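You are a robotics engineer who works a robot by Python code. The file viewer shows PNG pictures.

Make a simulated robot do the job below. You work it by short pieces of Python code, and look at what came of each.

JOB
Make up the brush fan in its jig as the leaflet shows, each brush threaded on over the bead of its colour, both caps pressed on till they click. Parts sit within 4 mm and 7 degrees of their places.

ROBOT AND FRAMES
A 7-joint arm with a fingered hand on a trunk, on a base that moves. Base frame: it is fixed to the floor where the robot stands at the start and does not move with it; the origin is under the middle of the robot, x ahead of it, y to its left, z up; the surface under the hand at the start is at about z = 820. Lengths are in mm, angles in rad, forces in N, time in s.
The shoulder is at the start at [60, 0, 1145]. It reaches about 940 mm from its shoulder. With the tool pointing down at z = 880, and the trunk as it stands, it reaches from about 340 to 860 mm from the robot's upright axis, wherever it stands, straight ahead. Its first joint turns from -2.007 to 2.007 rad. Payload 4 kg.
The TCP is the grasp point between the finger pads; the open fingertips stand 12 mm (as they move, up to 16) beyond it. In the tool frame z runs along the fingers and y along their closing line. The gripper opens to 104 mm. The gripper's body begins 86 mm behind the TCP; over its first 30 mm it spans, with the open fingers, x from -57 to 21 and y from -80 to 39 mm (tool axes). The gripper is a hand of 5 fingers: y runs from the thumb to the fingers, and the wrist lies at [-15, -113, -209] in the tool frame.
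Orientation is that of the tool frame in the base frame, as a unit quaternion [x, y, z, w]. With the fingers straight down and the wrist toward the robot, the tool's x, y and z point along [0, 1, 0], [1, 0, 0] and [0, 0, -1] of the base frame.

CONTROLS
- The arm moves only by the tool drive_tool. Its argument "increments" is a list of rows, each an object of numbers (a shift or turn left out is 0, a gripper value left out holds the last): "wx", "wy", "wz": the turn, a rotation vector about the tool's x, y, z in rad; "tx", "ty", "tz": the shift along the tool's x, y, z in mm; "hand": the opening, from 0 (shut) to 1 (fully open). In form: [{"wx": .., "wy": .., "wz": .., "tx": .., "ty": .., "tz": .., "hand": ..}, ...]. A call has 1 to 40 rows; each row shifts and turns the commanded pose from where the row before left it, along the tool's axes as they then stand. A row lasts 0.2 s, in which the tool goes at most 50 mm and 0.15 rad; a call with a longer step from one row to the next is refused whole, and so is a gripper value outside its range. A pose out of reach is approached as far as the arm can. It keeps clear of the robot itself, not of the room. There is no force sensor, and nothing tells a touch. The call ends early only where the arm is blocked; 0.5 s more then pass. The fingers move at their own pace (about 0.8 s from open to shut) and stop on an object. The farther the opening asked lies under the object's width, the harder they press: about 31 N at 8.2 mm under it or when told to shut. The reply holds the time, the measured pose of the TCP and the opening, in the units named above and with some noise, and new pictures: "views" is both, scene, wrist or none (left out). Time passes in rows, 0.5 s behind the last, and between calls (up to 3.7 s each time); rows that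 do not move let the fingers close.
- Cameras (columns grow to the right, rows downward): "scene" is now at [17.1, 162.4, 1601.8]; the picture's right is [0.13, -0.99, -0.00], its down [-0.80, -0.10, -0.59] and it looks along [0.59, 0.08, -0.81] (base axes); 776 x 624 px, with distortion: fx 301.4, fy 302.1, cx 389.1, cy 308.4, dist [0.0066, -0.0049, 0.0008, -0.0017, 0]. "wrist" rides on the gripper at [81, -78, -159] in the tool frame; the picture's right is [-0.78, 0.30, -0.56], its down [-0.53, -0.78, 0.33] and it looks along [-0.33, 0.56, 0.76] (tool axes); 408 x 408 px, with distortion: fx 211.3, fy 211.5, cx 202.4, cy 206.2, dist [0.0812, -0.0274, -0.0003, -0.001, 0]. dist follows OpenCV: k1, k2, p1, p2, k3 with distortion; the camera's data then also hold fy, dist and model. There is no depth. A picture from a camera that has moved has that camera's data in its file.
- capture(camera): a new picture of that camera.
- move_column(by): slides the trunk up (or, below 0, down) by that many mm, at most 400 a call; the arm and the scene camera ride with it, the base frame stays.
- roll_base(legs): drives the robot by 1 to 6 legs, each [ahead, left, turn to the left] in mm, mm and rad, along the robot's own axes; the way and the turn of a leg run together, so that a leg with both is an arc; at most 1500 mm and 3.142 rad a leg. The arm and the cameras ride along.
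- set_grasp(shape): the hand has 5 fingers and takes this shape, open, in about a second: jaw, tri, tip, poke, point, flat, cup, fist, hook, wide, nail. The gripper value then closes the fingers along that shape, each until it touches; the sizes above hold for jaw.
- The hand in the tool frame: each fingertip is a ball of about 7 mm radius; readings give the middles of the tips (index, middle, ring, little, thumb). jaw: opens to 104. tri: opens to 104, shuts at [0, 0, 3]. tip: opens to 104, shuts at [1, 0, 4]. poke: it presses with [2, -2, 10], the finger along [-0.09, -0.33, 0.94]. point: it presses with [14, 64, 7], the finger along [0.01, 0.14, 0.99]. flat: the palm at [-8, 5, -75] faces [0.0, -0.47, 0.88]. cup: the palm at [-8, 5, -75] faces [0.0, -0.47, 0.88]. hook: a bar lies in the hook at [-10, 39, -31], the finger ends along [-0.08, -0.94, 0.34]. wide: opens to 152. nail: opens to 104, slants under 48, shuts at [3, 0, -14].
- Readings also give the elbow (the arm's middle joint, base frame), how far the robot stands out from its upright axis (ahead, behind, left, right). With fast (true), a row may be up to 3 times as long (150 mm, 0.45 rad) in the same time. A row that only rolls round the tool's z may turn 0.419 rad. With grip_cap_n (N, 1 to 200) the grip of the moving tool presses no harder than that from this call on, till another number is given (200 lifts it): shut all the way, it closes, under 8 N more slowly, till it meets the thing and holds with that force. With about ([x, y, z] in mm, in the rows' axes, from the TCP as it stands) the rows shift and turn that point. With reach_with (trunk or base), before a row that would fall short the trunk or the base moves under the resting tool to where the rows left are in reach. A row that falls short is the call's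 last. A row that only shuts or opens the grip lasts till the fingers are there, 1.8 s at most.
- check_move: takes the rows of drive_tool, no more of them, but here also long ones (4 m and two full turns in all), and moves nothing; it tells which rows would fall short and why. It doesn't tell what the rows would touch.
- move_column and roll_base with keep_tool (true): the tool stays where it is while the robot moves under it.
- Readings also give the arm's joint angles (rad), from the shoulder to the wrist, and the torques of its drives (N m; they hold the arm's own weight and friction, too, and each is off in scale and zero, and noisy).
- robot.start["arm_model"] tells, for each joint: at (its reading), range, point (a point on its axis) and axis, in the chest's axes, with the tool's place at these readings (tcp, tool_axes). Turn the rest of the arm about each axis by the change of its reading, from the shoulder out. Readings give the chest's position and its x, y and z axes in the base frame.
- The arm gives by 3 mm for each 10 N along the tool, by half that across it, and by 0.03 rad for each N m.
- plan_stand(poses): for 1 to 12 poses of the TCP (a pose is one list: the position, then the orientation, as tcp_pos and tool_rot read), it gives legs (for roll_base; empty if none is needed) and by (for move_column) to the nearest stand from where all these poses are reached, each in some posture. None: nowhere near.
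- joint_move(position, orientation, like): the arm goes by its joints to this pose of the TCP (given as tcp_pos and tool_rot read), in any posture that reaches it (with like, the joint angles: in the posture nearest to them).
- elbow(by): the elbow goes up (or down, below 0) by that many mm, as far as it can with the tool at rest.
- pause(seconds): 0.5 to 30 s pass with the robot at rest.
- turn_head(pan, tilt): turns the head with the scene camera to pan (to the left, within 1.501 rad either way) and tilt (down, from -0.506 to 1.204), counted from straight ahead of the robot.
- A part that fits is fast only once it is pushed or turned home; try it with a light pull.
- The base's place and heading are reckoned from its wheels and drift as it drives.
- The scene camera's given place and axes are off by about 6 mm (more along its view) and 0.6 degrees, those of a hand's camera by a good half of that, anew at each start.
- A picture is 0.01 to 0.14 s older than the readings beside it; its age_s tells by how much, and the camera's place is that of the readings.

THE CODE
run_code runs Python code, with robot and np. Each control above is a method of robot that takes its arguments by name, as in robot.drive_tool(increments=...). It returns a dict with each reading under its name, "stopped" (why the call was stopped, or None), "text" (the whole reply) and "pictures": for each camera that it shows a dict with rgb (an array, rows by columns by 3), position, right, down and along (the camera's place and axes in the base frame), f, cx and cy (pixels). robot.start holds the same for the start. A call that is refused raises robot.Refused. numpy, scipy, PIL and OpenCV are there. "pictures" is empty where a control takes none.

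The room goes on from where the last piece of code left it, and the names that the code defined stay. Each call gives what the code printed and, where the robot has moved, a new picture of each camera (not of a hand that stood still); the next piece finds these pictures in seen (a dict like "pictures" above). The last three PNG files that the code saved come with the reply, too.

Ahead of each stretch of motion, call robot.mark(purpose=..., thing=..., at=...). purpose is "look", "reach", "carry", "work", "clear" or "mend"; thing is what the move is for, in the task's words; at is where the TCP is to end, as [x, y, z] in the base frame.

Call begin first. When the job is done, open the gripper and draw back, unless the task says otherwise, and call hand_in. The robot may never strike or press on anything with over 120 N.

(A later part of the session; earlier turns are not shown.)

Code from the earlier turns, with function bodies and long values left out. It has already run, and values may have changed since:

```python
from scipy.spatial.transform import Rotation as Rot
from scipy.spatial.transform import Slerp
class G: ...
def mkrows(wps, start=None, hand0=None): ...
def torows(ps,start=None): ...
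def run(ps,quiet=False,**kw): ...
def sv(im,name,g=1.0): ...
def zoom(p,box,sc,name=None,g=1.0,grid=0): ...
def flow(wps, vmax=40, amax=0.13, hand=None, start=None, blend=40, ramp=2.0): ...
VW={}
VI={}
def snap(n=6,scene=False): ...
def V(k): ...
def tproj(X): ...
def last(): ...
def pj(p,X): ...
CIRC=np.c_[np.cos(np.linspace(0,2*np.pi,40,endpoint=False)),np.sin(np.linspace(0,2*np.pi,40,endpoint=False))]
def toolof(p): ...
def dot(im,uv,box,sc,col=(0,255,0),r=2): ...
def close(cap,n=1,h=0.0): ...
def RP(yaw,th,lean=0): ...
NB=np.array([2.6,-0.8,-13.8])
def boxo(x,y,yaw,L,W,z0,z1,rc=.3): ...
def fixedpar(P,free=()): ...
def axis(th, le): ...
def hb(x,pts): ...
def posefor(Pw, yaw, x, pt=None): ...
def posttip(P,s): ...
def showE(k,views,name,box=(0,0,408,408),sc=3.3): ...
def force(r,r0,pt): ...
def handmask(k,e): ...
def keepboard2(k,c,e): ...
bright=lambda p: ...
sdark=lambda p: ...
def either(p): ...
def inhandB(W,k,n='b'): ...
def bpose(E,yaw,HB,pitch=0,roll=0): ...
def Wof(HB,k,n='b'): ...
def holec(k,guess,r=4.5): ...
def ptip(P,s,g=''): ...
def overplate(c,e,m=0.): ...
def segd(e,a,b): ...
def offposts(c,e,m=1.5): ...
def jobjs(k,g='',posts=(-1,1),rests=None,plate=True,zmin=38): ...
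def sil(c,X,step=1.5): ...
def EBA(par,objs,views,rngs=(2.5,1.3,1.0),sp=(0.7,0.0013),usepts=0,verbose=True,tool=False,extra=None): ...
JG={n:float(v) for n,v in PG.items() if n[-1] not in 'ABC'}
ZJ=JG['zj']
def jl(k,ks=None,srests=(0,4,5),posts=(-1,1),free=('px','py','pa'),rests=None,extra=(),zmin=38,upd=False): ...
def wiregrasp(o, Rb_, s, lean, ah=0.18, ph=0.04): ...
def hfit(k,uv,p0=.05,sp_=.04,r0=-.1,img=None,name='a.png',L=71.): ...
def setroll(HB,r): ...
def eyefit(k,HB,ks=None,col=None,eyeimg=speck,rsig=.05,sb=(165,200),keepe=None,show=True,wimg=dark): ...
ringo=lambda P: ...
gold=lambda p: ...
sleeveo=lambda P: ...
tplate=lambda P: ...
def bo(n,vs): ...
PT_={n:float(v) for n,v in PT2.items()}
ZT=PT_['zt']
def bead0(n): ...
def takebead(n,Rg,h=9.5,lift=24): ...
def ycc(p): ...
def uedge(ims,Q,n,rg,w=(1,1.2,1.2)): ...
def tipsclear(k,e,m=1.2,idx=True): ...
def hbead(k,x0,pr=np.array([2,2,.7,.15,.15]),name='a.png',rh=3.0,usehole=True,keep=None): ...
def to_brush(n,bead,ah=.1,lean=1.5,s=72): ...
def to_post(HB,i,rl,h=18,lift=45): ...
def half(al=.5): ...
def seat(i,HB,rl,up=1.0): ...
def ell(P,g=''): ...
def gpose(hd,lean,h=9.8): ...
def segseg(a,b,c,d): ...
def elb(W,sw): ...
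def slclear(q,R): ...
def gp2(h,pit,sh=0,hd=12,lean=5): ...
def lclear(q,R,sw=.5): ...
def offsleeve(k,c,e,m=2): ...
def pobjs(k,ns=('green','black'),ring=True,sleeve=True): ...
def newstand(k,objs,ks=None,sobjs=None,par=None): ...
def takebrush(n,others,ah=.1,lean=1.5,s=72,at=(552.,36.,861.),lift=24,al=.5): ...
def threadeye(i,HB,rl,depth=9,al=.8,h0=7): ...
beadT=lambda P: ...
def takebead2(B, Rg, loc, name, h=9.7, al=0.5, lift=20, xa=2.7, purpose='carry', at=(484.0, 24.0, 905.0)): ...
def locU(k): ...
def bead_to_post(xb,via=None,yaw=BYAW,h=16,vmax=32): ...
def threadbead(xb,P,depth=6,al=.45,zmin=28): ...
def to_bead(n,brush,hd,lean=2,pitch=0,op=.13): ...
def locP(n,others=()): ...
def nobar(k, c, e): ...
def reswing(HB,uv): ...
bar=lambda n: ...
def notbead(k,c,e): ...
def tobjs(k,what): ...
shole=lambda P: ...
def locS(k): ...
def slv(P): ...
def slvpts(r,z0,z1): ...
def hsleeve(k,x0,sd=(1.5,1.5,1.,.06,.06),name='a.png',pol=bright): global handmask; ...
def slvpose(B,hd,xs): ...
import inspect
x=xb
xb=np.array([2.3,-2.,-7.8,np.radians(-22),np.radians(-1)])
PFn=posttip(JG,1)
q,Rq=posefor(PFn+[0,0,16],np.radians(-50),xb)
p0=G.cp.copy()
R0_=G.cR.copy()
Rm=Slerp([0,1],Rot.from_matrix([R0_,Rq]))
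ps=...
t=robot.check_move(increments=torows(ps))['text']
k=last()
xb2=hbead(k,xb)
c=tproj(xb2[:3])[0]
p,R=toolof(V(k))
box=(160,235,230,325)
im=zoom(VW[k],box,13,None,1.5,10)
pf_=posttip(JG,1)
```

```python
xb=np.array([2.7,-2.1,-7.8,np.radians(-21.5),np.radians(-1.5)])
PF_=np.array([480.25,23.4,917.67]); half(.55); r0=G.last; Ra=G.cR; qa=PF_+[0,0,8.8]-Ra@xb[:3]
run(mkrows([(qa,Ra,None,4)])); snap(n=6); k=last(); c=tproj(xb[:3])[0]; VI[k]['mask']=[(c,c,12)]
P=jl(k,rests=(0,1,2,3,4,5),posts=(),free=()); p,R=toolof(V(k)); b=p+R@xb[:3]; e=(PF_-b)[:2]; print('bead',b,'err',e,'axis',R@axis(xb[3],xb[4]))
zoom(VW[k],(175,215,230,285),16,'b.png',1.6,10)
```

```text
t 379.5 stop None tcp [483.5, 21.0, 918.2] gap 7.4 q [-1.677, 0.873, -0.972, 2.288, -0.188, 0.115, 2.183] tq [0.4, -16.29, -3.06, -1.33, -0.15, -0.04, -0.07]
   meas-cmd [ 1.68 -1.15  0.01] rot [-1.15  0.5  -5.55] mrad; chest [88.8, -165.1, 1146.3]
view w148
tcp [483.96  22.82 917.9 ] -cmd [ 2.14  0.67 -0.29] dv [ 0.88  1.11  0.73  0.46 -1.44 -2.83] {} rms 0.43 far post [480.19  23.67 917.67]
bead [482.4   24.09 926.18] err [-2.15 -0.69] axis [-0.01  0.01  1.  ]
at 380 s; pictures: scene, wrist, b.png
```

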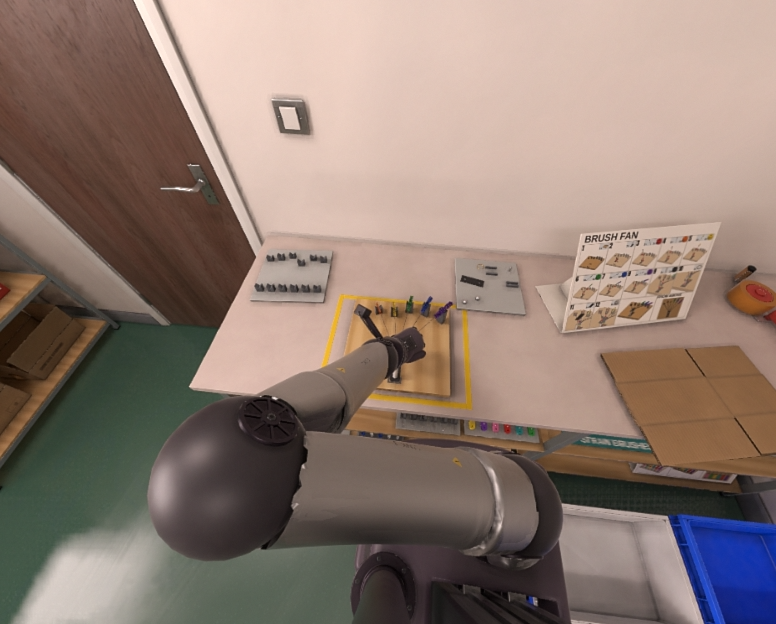

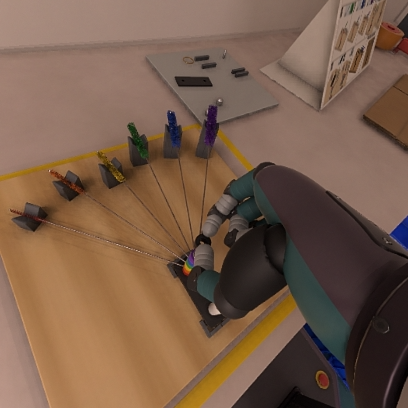

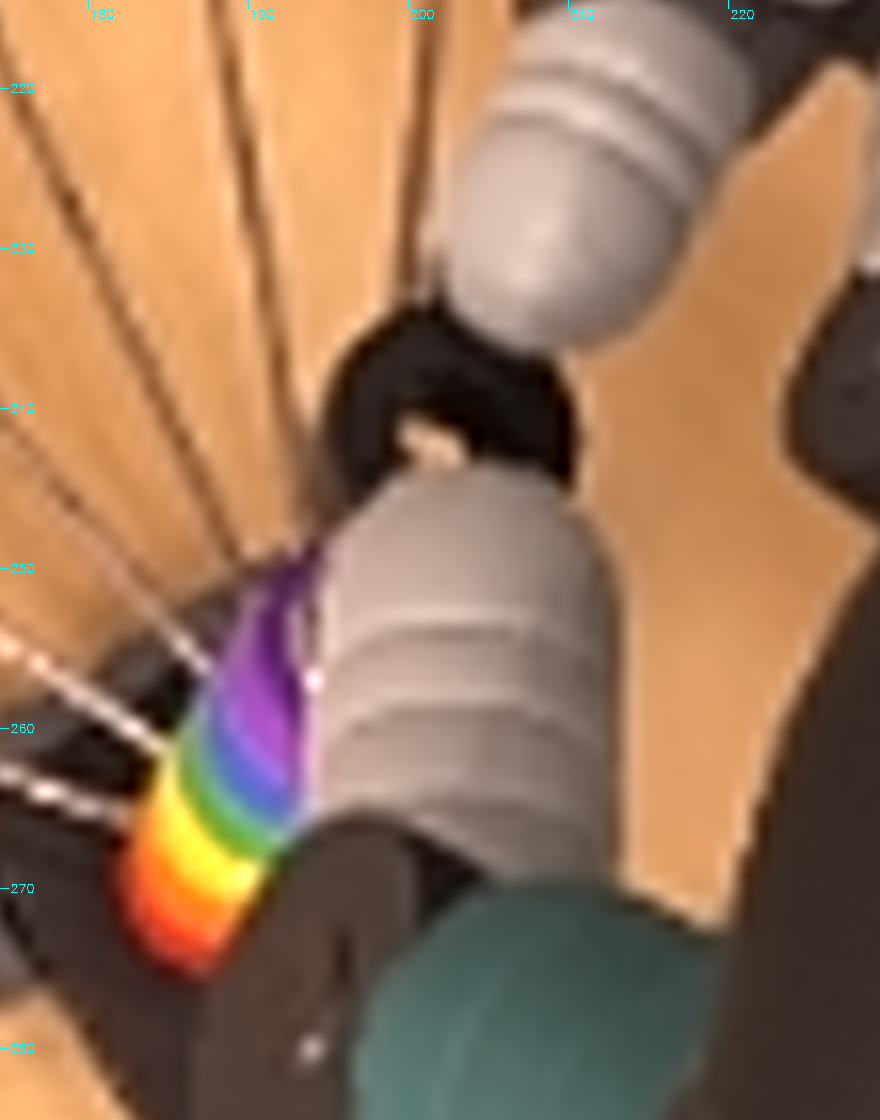

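```python
qa=qa+np.r_[e*.95,-1.]
run([(qa,Ra,0)]); snap(n=6); k=last(); VI[k]['mask']=[(c,c,12)]
P=jl(k,rests=(0,1,2,3,4,5),posts=(),free=()); p,R=toolof(V(k)); b=p+R@xb[:3]; e=(PF_-b)[:2]; print('bead',b,'err',e)
if np.linalg.norm(e)<1.1:
    r0=G.last; qa=qa+np.r_[e*.8,0]
    run([(qa-[0,0,.5],Ra,0)]+mkrows([(qa-[0,0,7.8+7],Ra,None,2.8)],start=(qa-[0,0,.5],Ra))); print(force(G.last,r0,(4,-2,-6)))
    snap(n=6); k=last(); VI[k]['mask']=[(c,c,12)]; P=jl(k,rests=(0,1,2,3,4,5),posts=(),free=()); p,R=toolof(V(k)); print('bead',p+R@xb[:3])
zoom(VW[k],(175,215,230,285),16,'b.png',1.6,10)
```

```text
t 380.3 stop None tcp [482.7, 20.4, 917.5] gap 7.4 q [-1.684, 0.876, -0.972, 2.295, -0.185, 0.113, 2.187] tq [-0.57, -16.2, -3.3, -0.81, -0.05, -0.02, 0.05]
   meas-cmd [ 2.93 -1.09  0.31] rot [-1.15  0.5  -5.55] mrad; chest [88.7, -165.1, 1146.3]
view w149
tcp [481.77  22.42 917.09] -cmd [ 2.    0.93 -0.11] dv [ 1.44  1.22 -0.02  0.98 -0.92 -1.92] {} rms 0.44 far post [480.19  23.67 917.67]
bead [480.21  23.69 925.36] err [ 0.04 -0.29]
t 382.0 stop None tcp [481.4, 19.4, 902.4] gap 7.4 q [-1.663, 0.927, -0.937, 2.288, -0.161, 0.077, 2.203] tq [0.42, -17.02, -3.19, -0.8, 0.0, 0.01, 0.03]
   meas-cmd [ 1.6  -1.86  0.01] rot [-1.15  0.5  -5.55] mrad; chest [88.7, -165.0, 1146.3]
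(array([-1.04,  0.32,  1.35]), 4.530413667170721)
view w150
tcp [481.67  21.9  902.03] -cmd [ 1.87  0.64 -0.37] dv [ 1.    0.9   0.6   0.61 -1.07 -1.93] {} rms 0.46 far post [480.19  23.67 917.67]
bead [480.12  23.17 910.3 ]
at 382 s; pictures: scene, wrist, b.png
```

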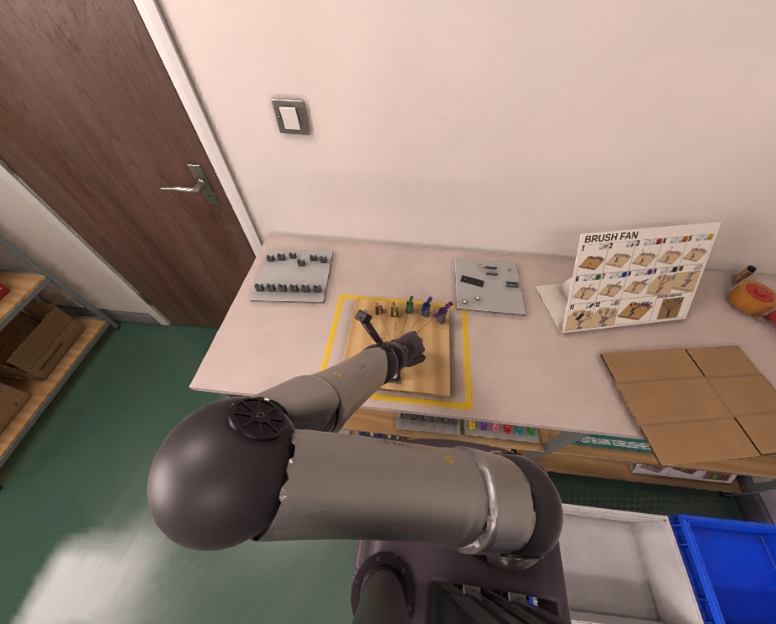

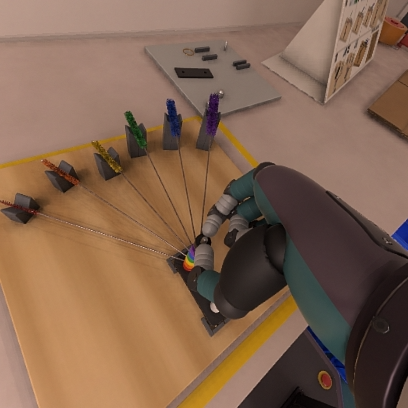

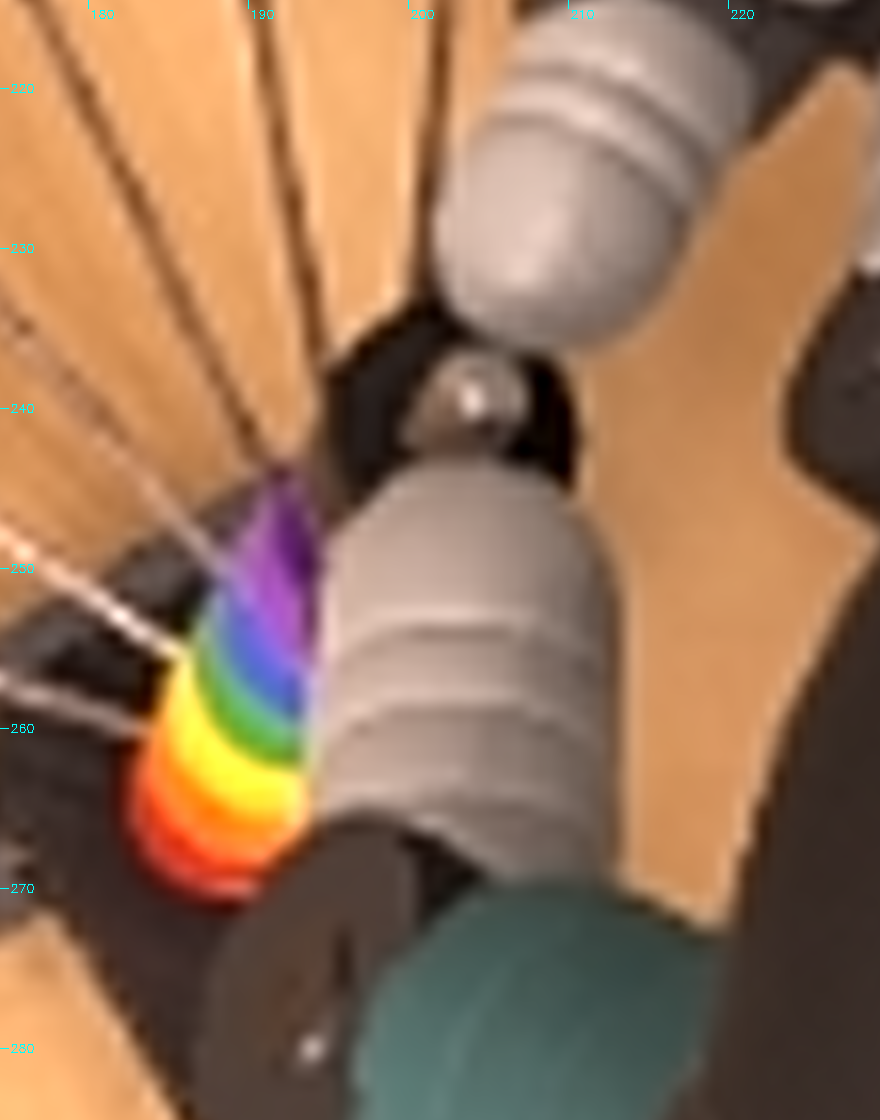

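```python
c=G.cp.copy(); R0_=G.cR.copy()
run([(c-[0,0,2],R0_,0),(c-[0,0,4],R0_,0)],quiet=True)
robot.mark(purpose='clear',thing='black bead',at=[float(v) for v in c+[0,0,40]])
run([(c-[0,0,4],R0_,.17)],quiet=True)
GR=np.array([PT_['gx'],PT_['gy'],ZT]); Rg=RP(np.radians(-20),0,np.radians(2))
qg=GR-Rg@[2.8,-.5,-8.5]; qg[2]=ZT+8-(Rg@NB)[2]; print(qg)
Rm=Slerp([0,1],Rot.from_matrix([R0_,Rg])); p0=G.cp.copy()
robot.mark(purpose='reach',thing='gold ring',at=[float(v) for v in qg])
ps=flow([(p0+[0,0,40],R0_,.17),(p0+[50,-30,62],Rm(.1).as_matrix(),.335),(qg+[-70,35,100],Rm(.85).as_matrix(),.335),(qg+[0,0,50],Rg,.335),(qg+[0,0,20],Rg,.335)],vmax=36,blend=20,ramp=2.5)
t=robot.check_move(increments=torows(ps))['text']; print(t[:60]); assert t.startswith('every')
run(ps); snap(n=6,scene=True); k=last(); print(G.last['fingertips'])
P=EBA(fixedpar(PT_),tobjs(k,'ring b1 b2'),[k],rngs=(4,2,1.1),sp=(1.5,.002))
showE(k,[k],'a.png')
p,R=toolof(V(k)); print(p-G.cp, R.T@(GR-p))
zoom(VW['s'+k[1:]],(345,285,465,400),11,'b.png',1.3,10)
```

```text
[ 891.18 -232.53  823.21]
every row is in reach
fingertips at the last pose, as now be
t 389.1 stop None tcp [893.6, -234.0, 840.8] gap 35.5 q [0.145, 1.292, 0.161, 0.878, -0.792, 0.403, 0.853] tq [-0.54, -36.8, 0.56, -5.87, -0.34, -0.63, 0.07]
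   meas-cmd [ 2.42 -1.47 -2.41] rot [-3.47  2.5   0.8 ] mrad; chest [90.5, -165.1, 1145.6]
view w151
[[2.3, 24.5, -14.3], [-8.9, -3.4, -47.0], [-24.9, -6.9, -55.9], [-35.8, -8.2, -61.9], [1.2, -26.1, -14.5]]
{} rms 0.659890268157279
w151 dv [ 1.08 -1.62 -0.17 -0.69 -0.45  0.53] [ 893.79 -234.1   841.83]
[ 2.6  -1.57 -1.39] [ 3.45 -4.19 12.71]
at 389 s; pictures: scene, wrist, a.png, b.png
```

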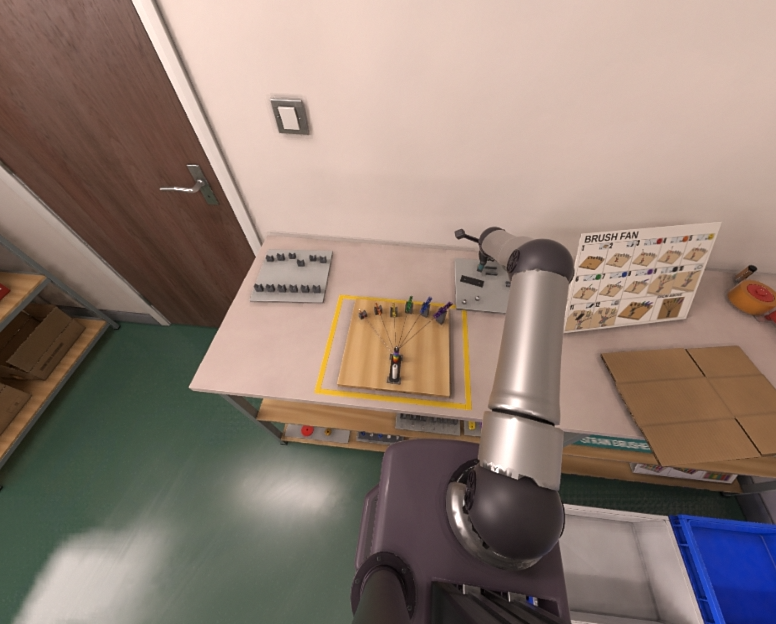

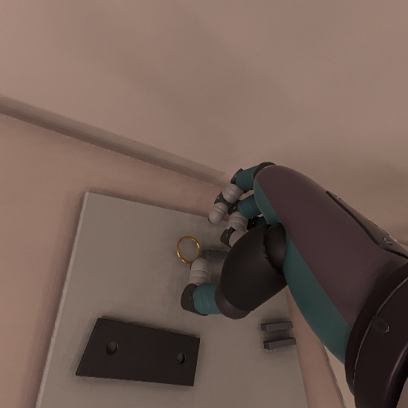

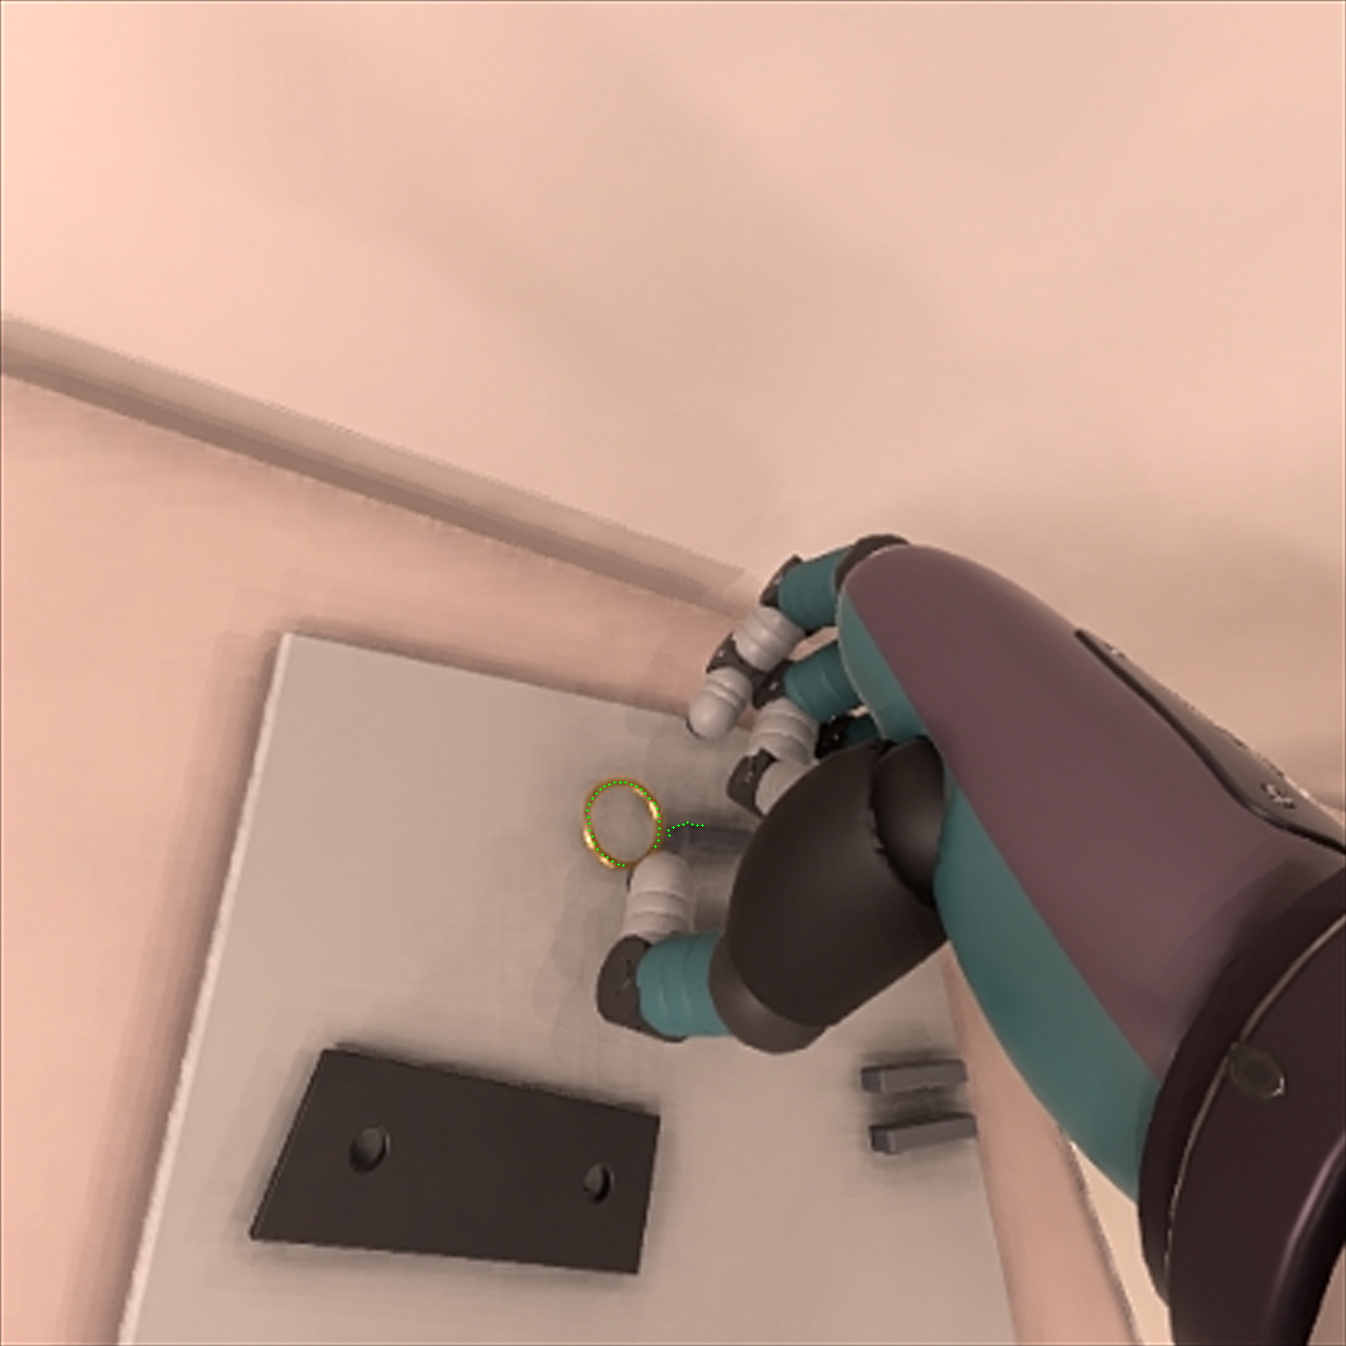

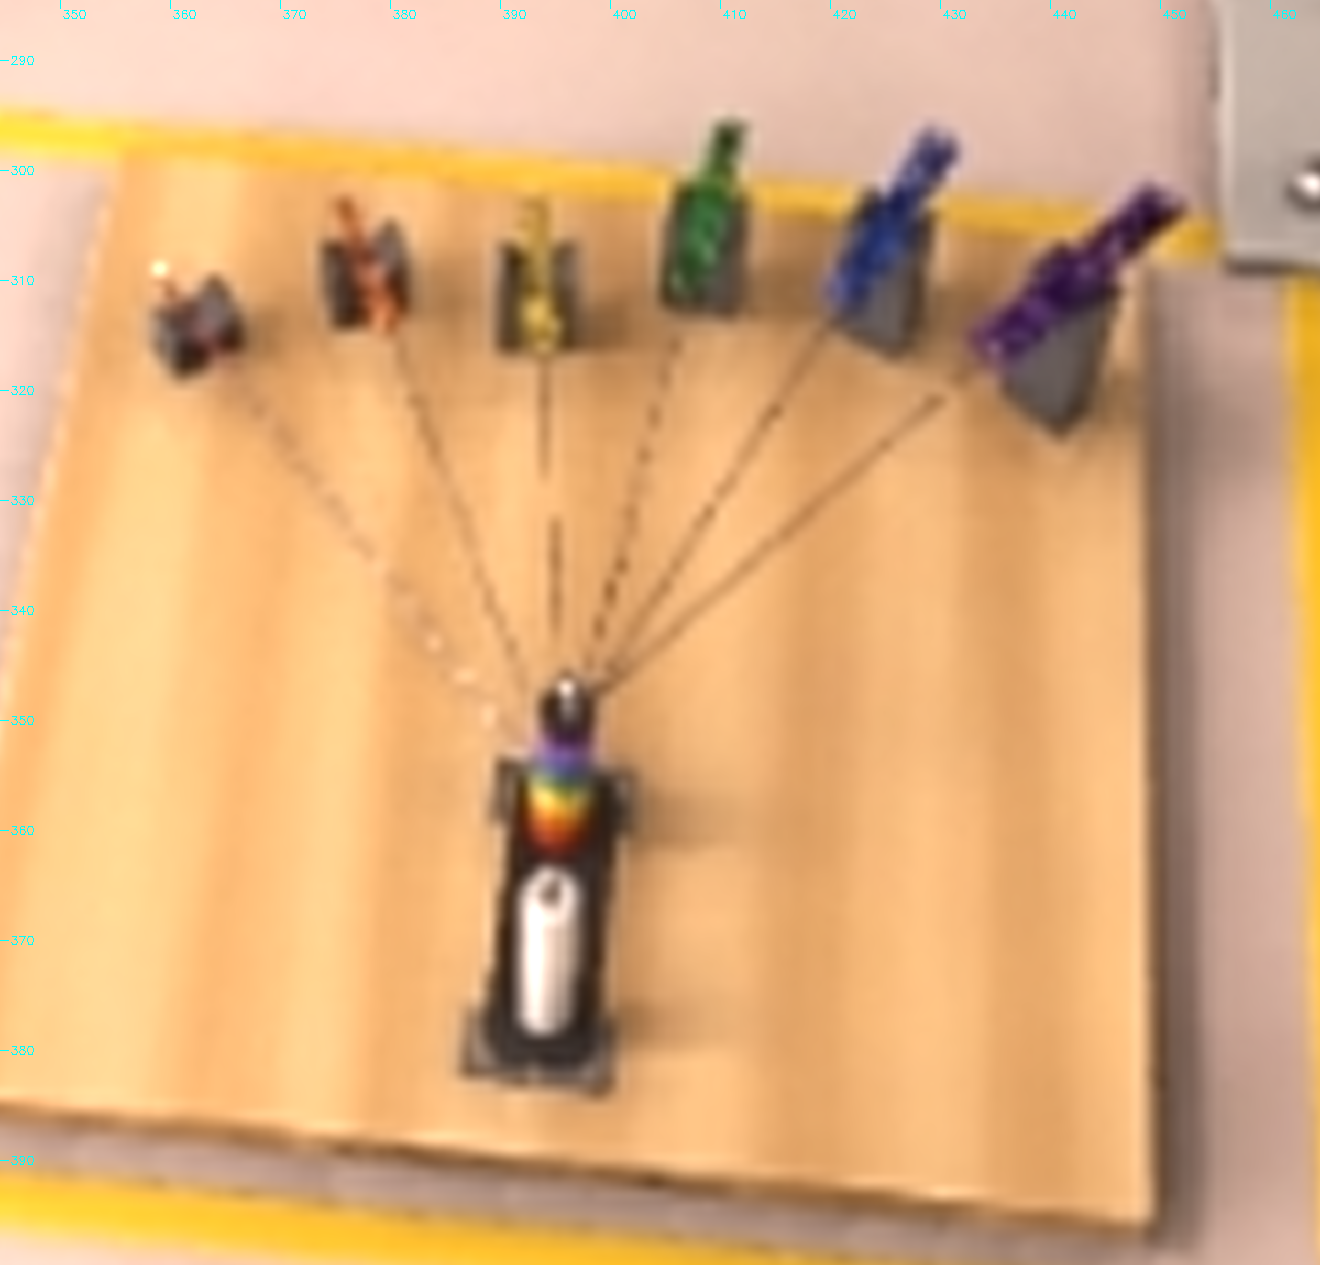

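```python
par=fixedpar(PT_); par['gR']=(PT_['gR'],.5); par['gx']=(PT_['gx'],.5); par['gy']=(PT_['gy'],.5)
P=EBA(par,tobjs(k,'ring plate'),[k],rngs=(3,1.8,1.1),sp=(1.5,.002))
p,R=toolof(V(k)); GR=np.array([P['gx'],P['gy'],ZT]); print(p-G.cp, R.T@(GR-p))
box=(168,228,212,272); im=zoom(VW[k],box,20,None,1.6,5); a=im.copy()
for rr in (P['gR']-1,P['gR']+1): dot(im,pj(V(k),np.c_[CIRC*rr,np.full(len(CIRC),1.)]+GR),box,20,r=2)
for i,j,e,n,w in G.EE: dot(im,e,box,20,(0,0,255),2)
sv(np.hstack([a,im])[:,:1640],'a.png')
box=(70,305,210,395); im=zoom(VW[k],box,11,None,2,10)
for i,j,e,n,w in G.EE: dot(im,e,box,11,(0,0,255),2)
dot(im,pj(V(k),tplate(P)),box,11,r=3)
for s in(-1,1): dot(im,pj(V(k),np.c_[CIRC*3.5,np.zeros(len(CIRC))]+[P['tx']+s*25*np.cos(P['ta']),P['ty']+s*25*np.sin(P['ta']),ZT+3]),box,11,r=1)
sv(im,'b.png')
```

```text
{'gx': 891.513, 'gy': -229.279, 'gR': 11.541} rms 0.3195631634195061
w151 dv [ 1.19 -1.31 -0.48 -0.81 -0.75  0.26] [ 893.91 -233.83  841.54]
[ 2.73 -1.3  -1.67] [ 3.52 -4.22 12.42]
at 389 s; pictures: a.png, b.png
```

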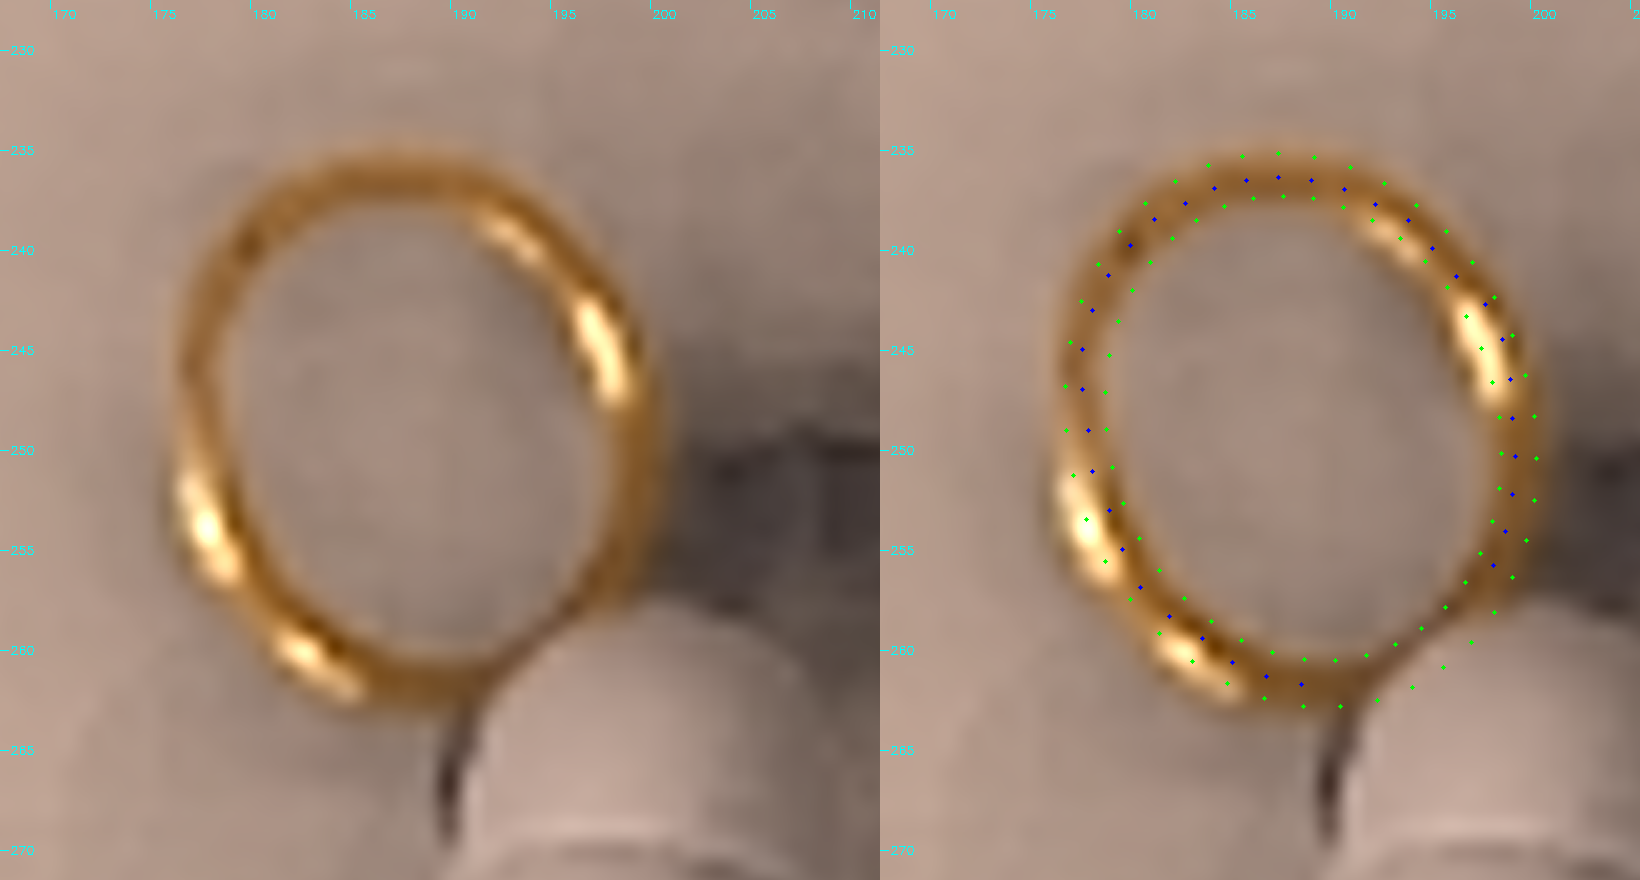

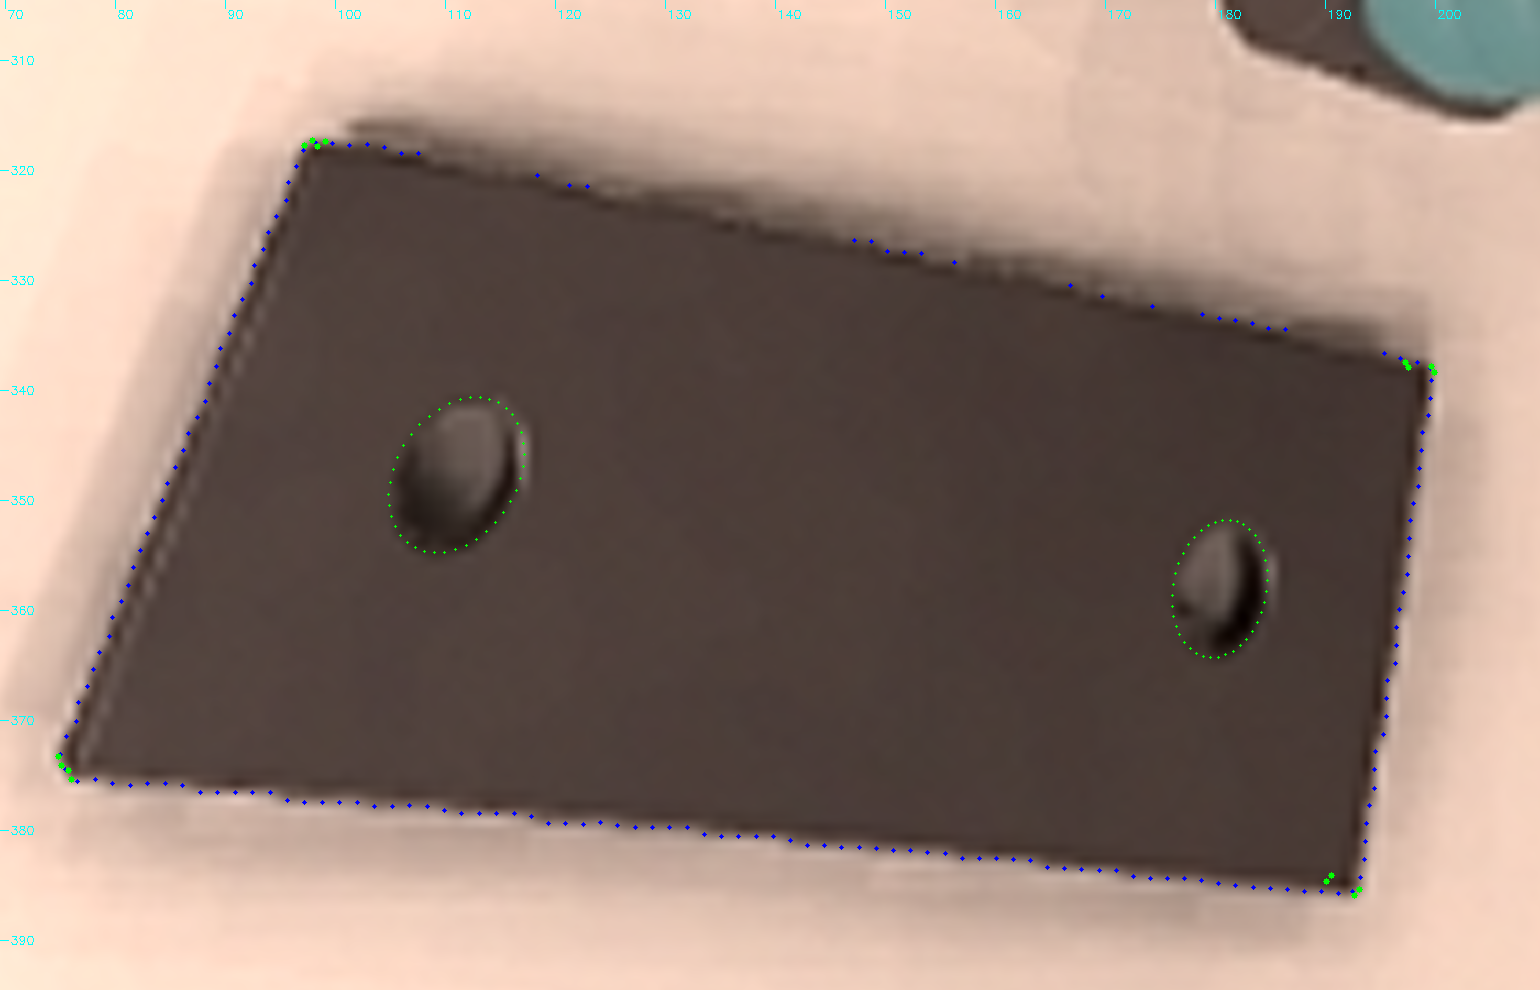

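```python
PT_.update({n:P[n] for n in ('gx','gy','gR')})
half(.5); r0=G.last; Rg=RP(np.radians(-20),0,np.radians(.5)); print(Rg[2],G.cR[2])
qg=GR-Rg@[2.4,-.8,-7]; qg[2]=822.3
run(flow([(qg+[0,0,9],Rg),(qg,Rg)],vmax=5,ramp=2,blend=4)); print(force(G.last,r0,(3,0,-6)),G.last['fingertips'][::4])
snap(n=6); k=last()
P=EBA(fixedpar(PT_),tobjs(k,'ring plate'),[k],rngs=(3,1.8,1.1),sp=(1.5,.002))
p,R=toolof(V(k)); print(p-G.cp, 'ring in tool',R.T@(GR+[0,0,1]-p))
box=(165,200,245,285); im=zoom(VW[k],box,14,None,1.7,10)
for i,j,e,n,w in G.EE: dot(im,e,box,14,(0,0,255),2)
sv(im,'b.png')
```

```text
[ 0.    0.01 -1.  ] [-0.    0.03 -1.  ]
t 390.8 stop None tcp [893.0, -231.5, 824.0] gap 35.5 q [0.154, 1.339, 0.188, 0.833, -0.775, 0.424, 0.815] tq [-0.32, -36.02, 0.65, -6.21, -0.29, -0.66, 0.05]
   meas-cmd [1.5  0.33 1.7 ] rot [3.63 3.78 3.66] mrad; chest [90.6, -165.1, 1145.6]
(array([-0.88,  0.1 ,  0.98]), 1.680564446304866) [[2.3, 24.5, -14.3], [1.2, -26.1, -14.5]]
view w152
{} rms 0.28742862269575253
w152 dv [ 0.67  0.03 -0.38 -0.75 -0.82 -0.95] [ 892.43 -230.99  822.51]
[0.93 0.84 0.21] ring in tool [ 1.32 -1.42 -7.47]
at 391 s; pictures: scene, wrist, b.png
```

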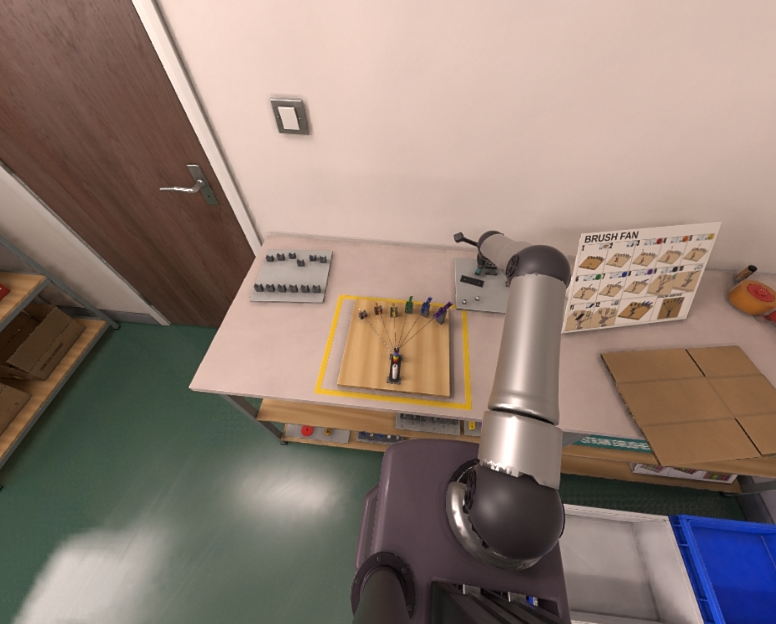

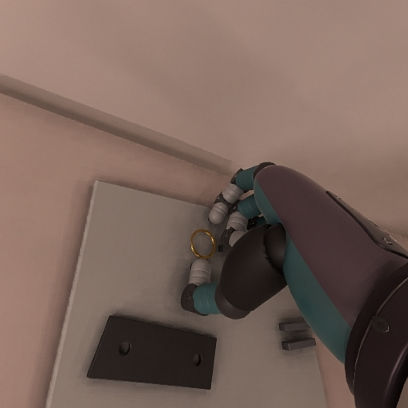

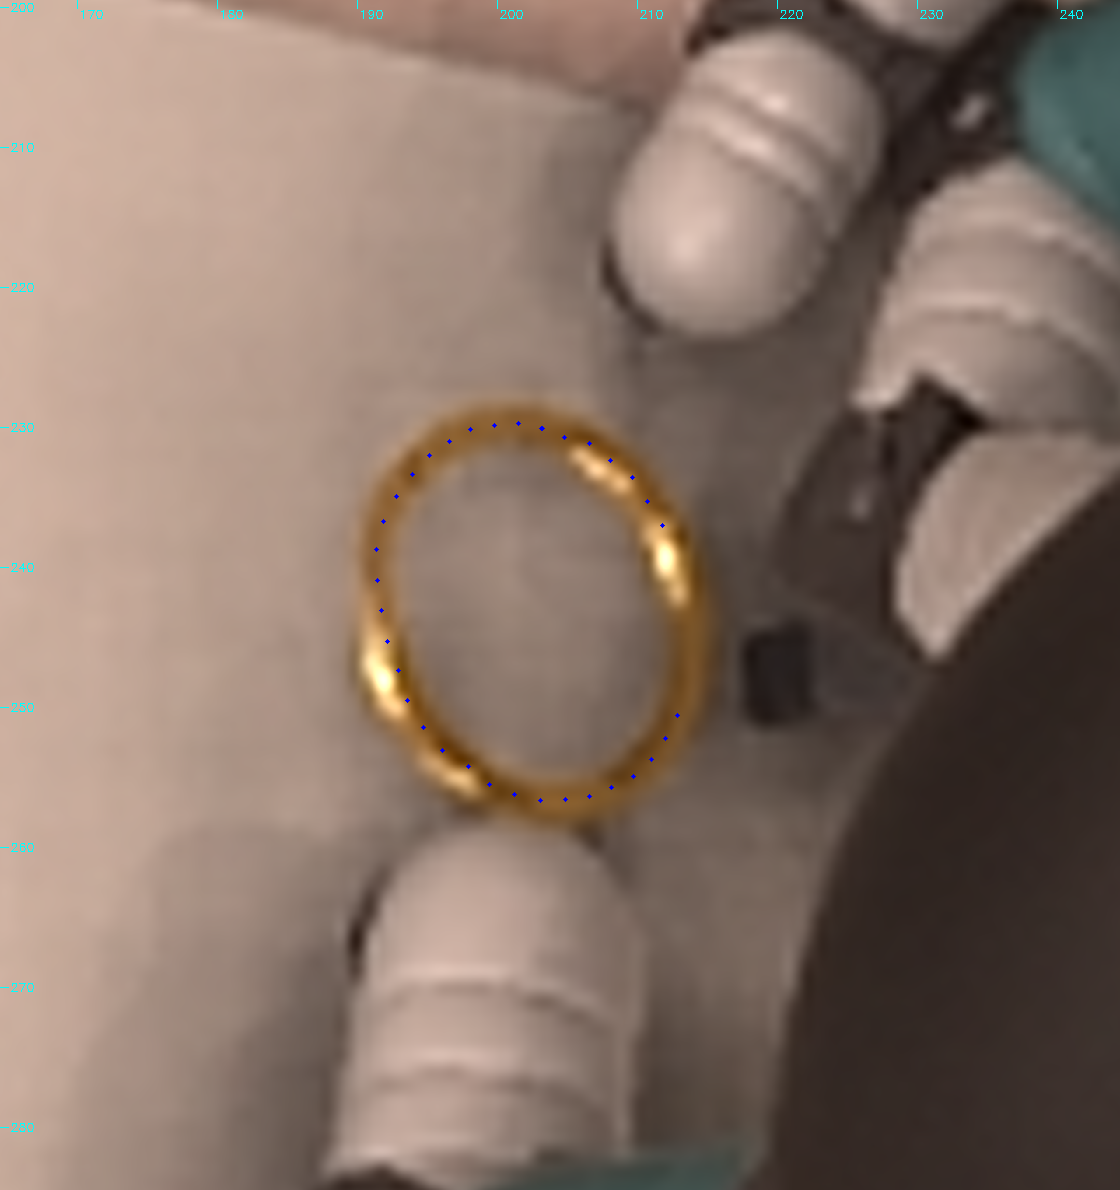

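```python
r1=G.last; c=G.cp-G.cR[:,0]*.8-G.cR[:,1]*.3+[0,0,-1.6]
run([(c,G.cR,G.hand)]); print(force(G.last,r0,(3,0,-6)),force(G.last,r1,(3,0,-6)),G.last['fingertips'][::4])
snap(n=6); k=last()
P=EBA(fixedpar(PT_),tobjs(k,'ring plate'),[k],rngs=(3,1.8,1.1),sp=(1.5,.002))
p,R=toolof(V(k)); print(p-G.cp, 'ring in tool',R.T@(GR+[0,0,1]-p))
box=(165,200,245,285); im=zoom(VW[k],box,14,None,1.7,10); sv(im,'b.png')
```

```text
t 391.4 stop None tcp [891.9, -232.1, 820.9] gap 35.8 q [0.154, 1.34, 0.185, 0.834, -0.777, 0.419, 0.819] tq [0.7, -35.19, 0.41, -5.0, -0.33, -0.35, 0.02]
   meas-cmd [0.95 0.38 0.2 ] rot [3.13 1.   3.67] mrad; chest [90.4, -165.1, 1145.6]
(array([0.16, 0.68, 2.1 ]), 2.6730631375243696) (array([1.04, 0.57, 1.11]), 2.4713414463089616) [[1.5, 23.6, -14.3], [1.2, -26.1, -14.5]]
view w153
{} rms 0.28952642622925845
w153 dv [-0.61 -1.2   0.42 -0.5  -1.   -0.42] [ 892.21 -231.47  821.48]
[1.26 1.   0.78] ring in tool [ 1.85 -1.35 -8.5 ]
at 391 s; pictures: scene, wrist, b.png
```

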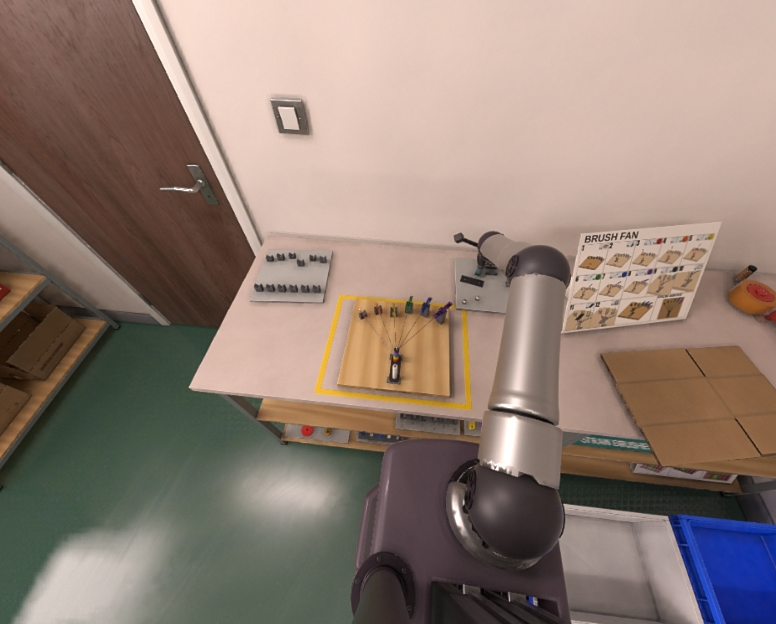

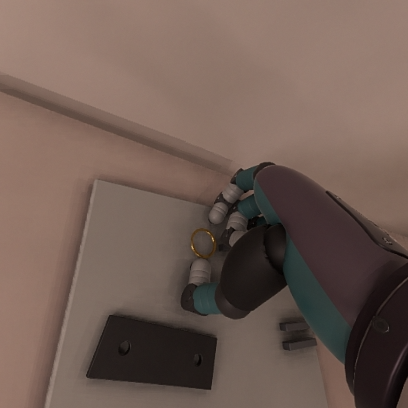

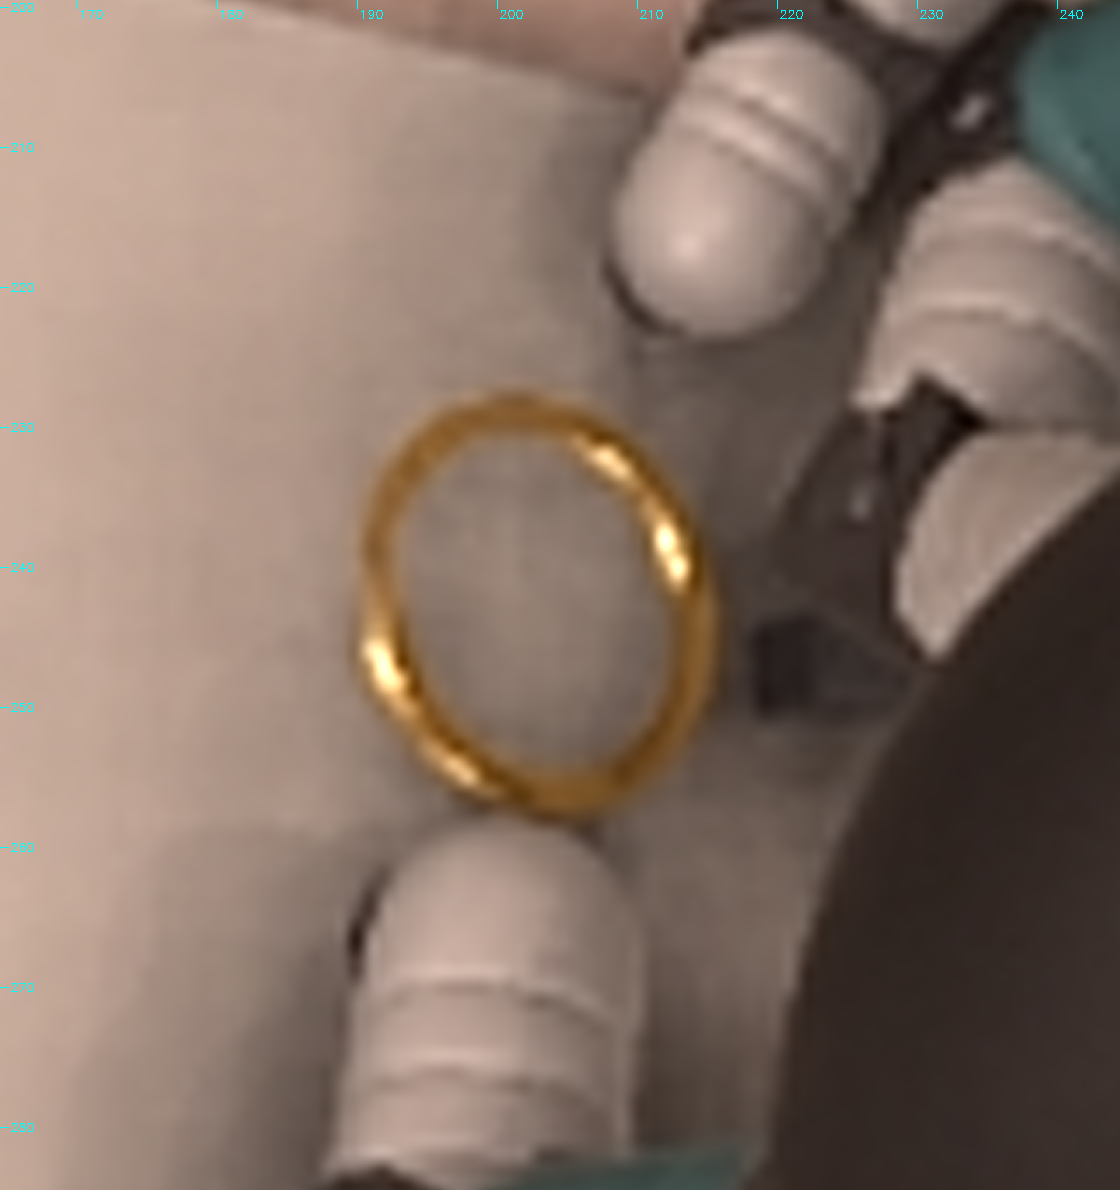

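```python
close(5); print(force(G.last,r0,(3,0,-6)))
robot.mark(purpose='carry',thing='gold ring',at=[430.,22.,842.])
c=G.cp.copy(); run([(c+[0,0,z],G.cR,0) for z in (5,13,21)]); print(G.last['fingertips'][::4])
snap(n=8); k=last()
box=(165,200,245,285); im=zoom(VW[k],box,14,None,1.7,10); sv(im,'b.png')
```

```text
t 392.2 stop None tcp [891.8, -232.3, 820.7] gap 21.5 q [0.154, 1.342, 0.187, 0.833, -0.775, 0.421, 0.817] tq [0.02, -33.66, 0.96, -5.1, -0.17, -0.27, -0.09]
   meas-cmd [0.85 0.18 0.  ] rot [3.63 3.78 3.66] mrad; chest [90.3, -165.1, 1145.6]
[[3.2, 16.6, -14.0], [-8.9, -3.4, -47.0], [-24.9, -6.9, -55.9], [-35.8, -8.2, -61.9], [2.3, -19.6, -14.8]]
(array([ 0.45, -0.25,  3.13]), 10.417873445258872)
t 393.5 stop None tcp [892.4, -231.4, 842.1] gap 17.1 q [0.161, 1.299, 0.197, 0.857, -0.764, 0.442, 0.801] tq [0.38, -37.03, 1.11, -6.16, -0.17, -0.48, -0.05]
   meas-cmd [1.45 1.08 0.4 ] rot [3.63 3.78 3.66] mrad; chest [90.6, -165.1, 1145.5]
[[2.6, 16.4, -12.7], [2.4, -17.3, -14.9]]
view w154
at 393 s; pictures: scene, wrist, b.png
```

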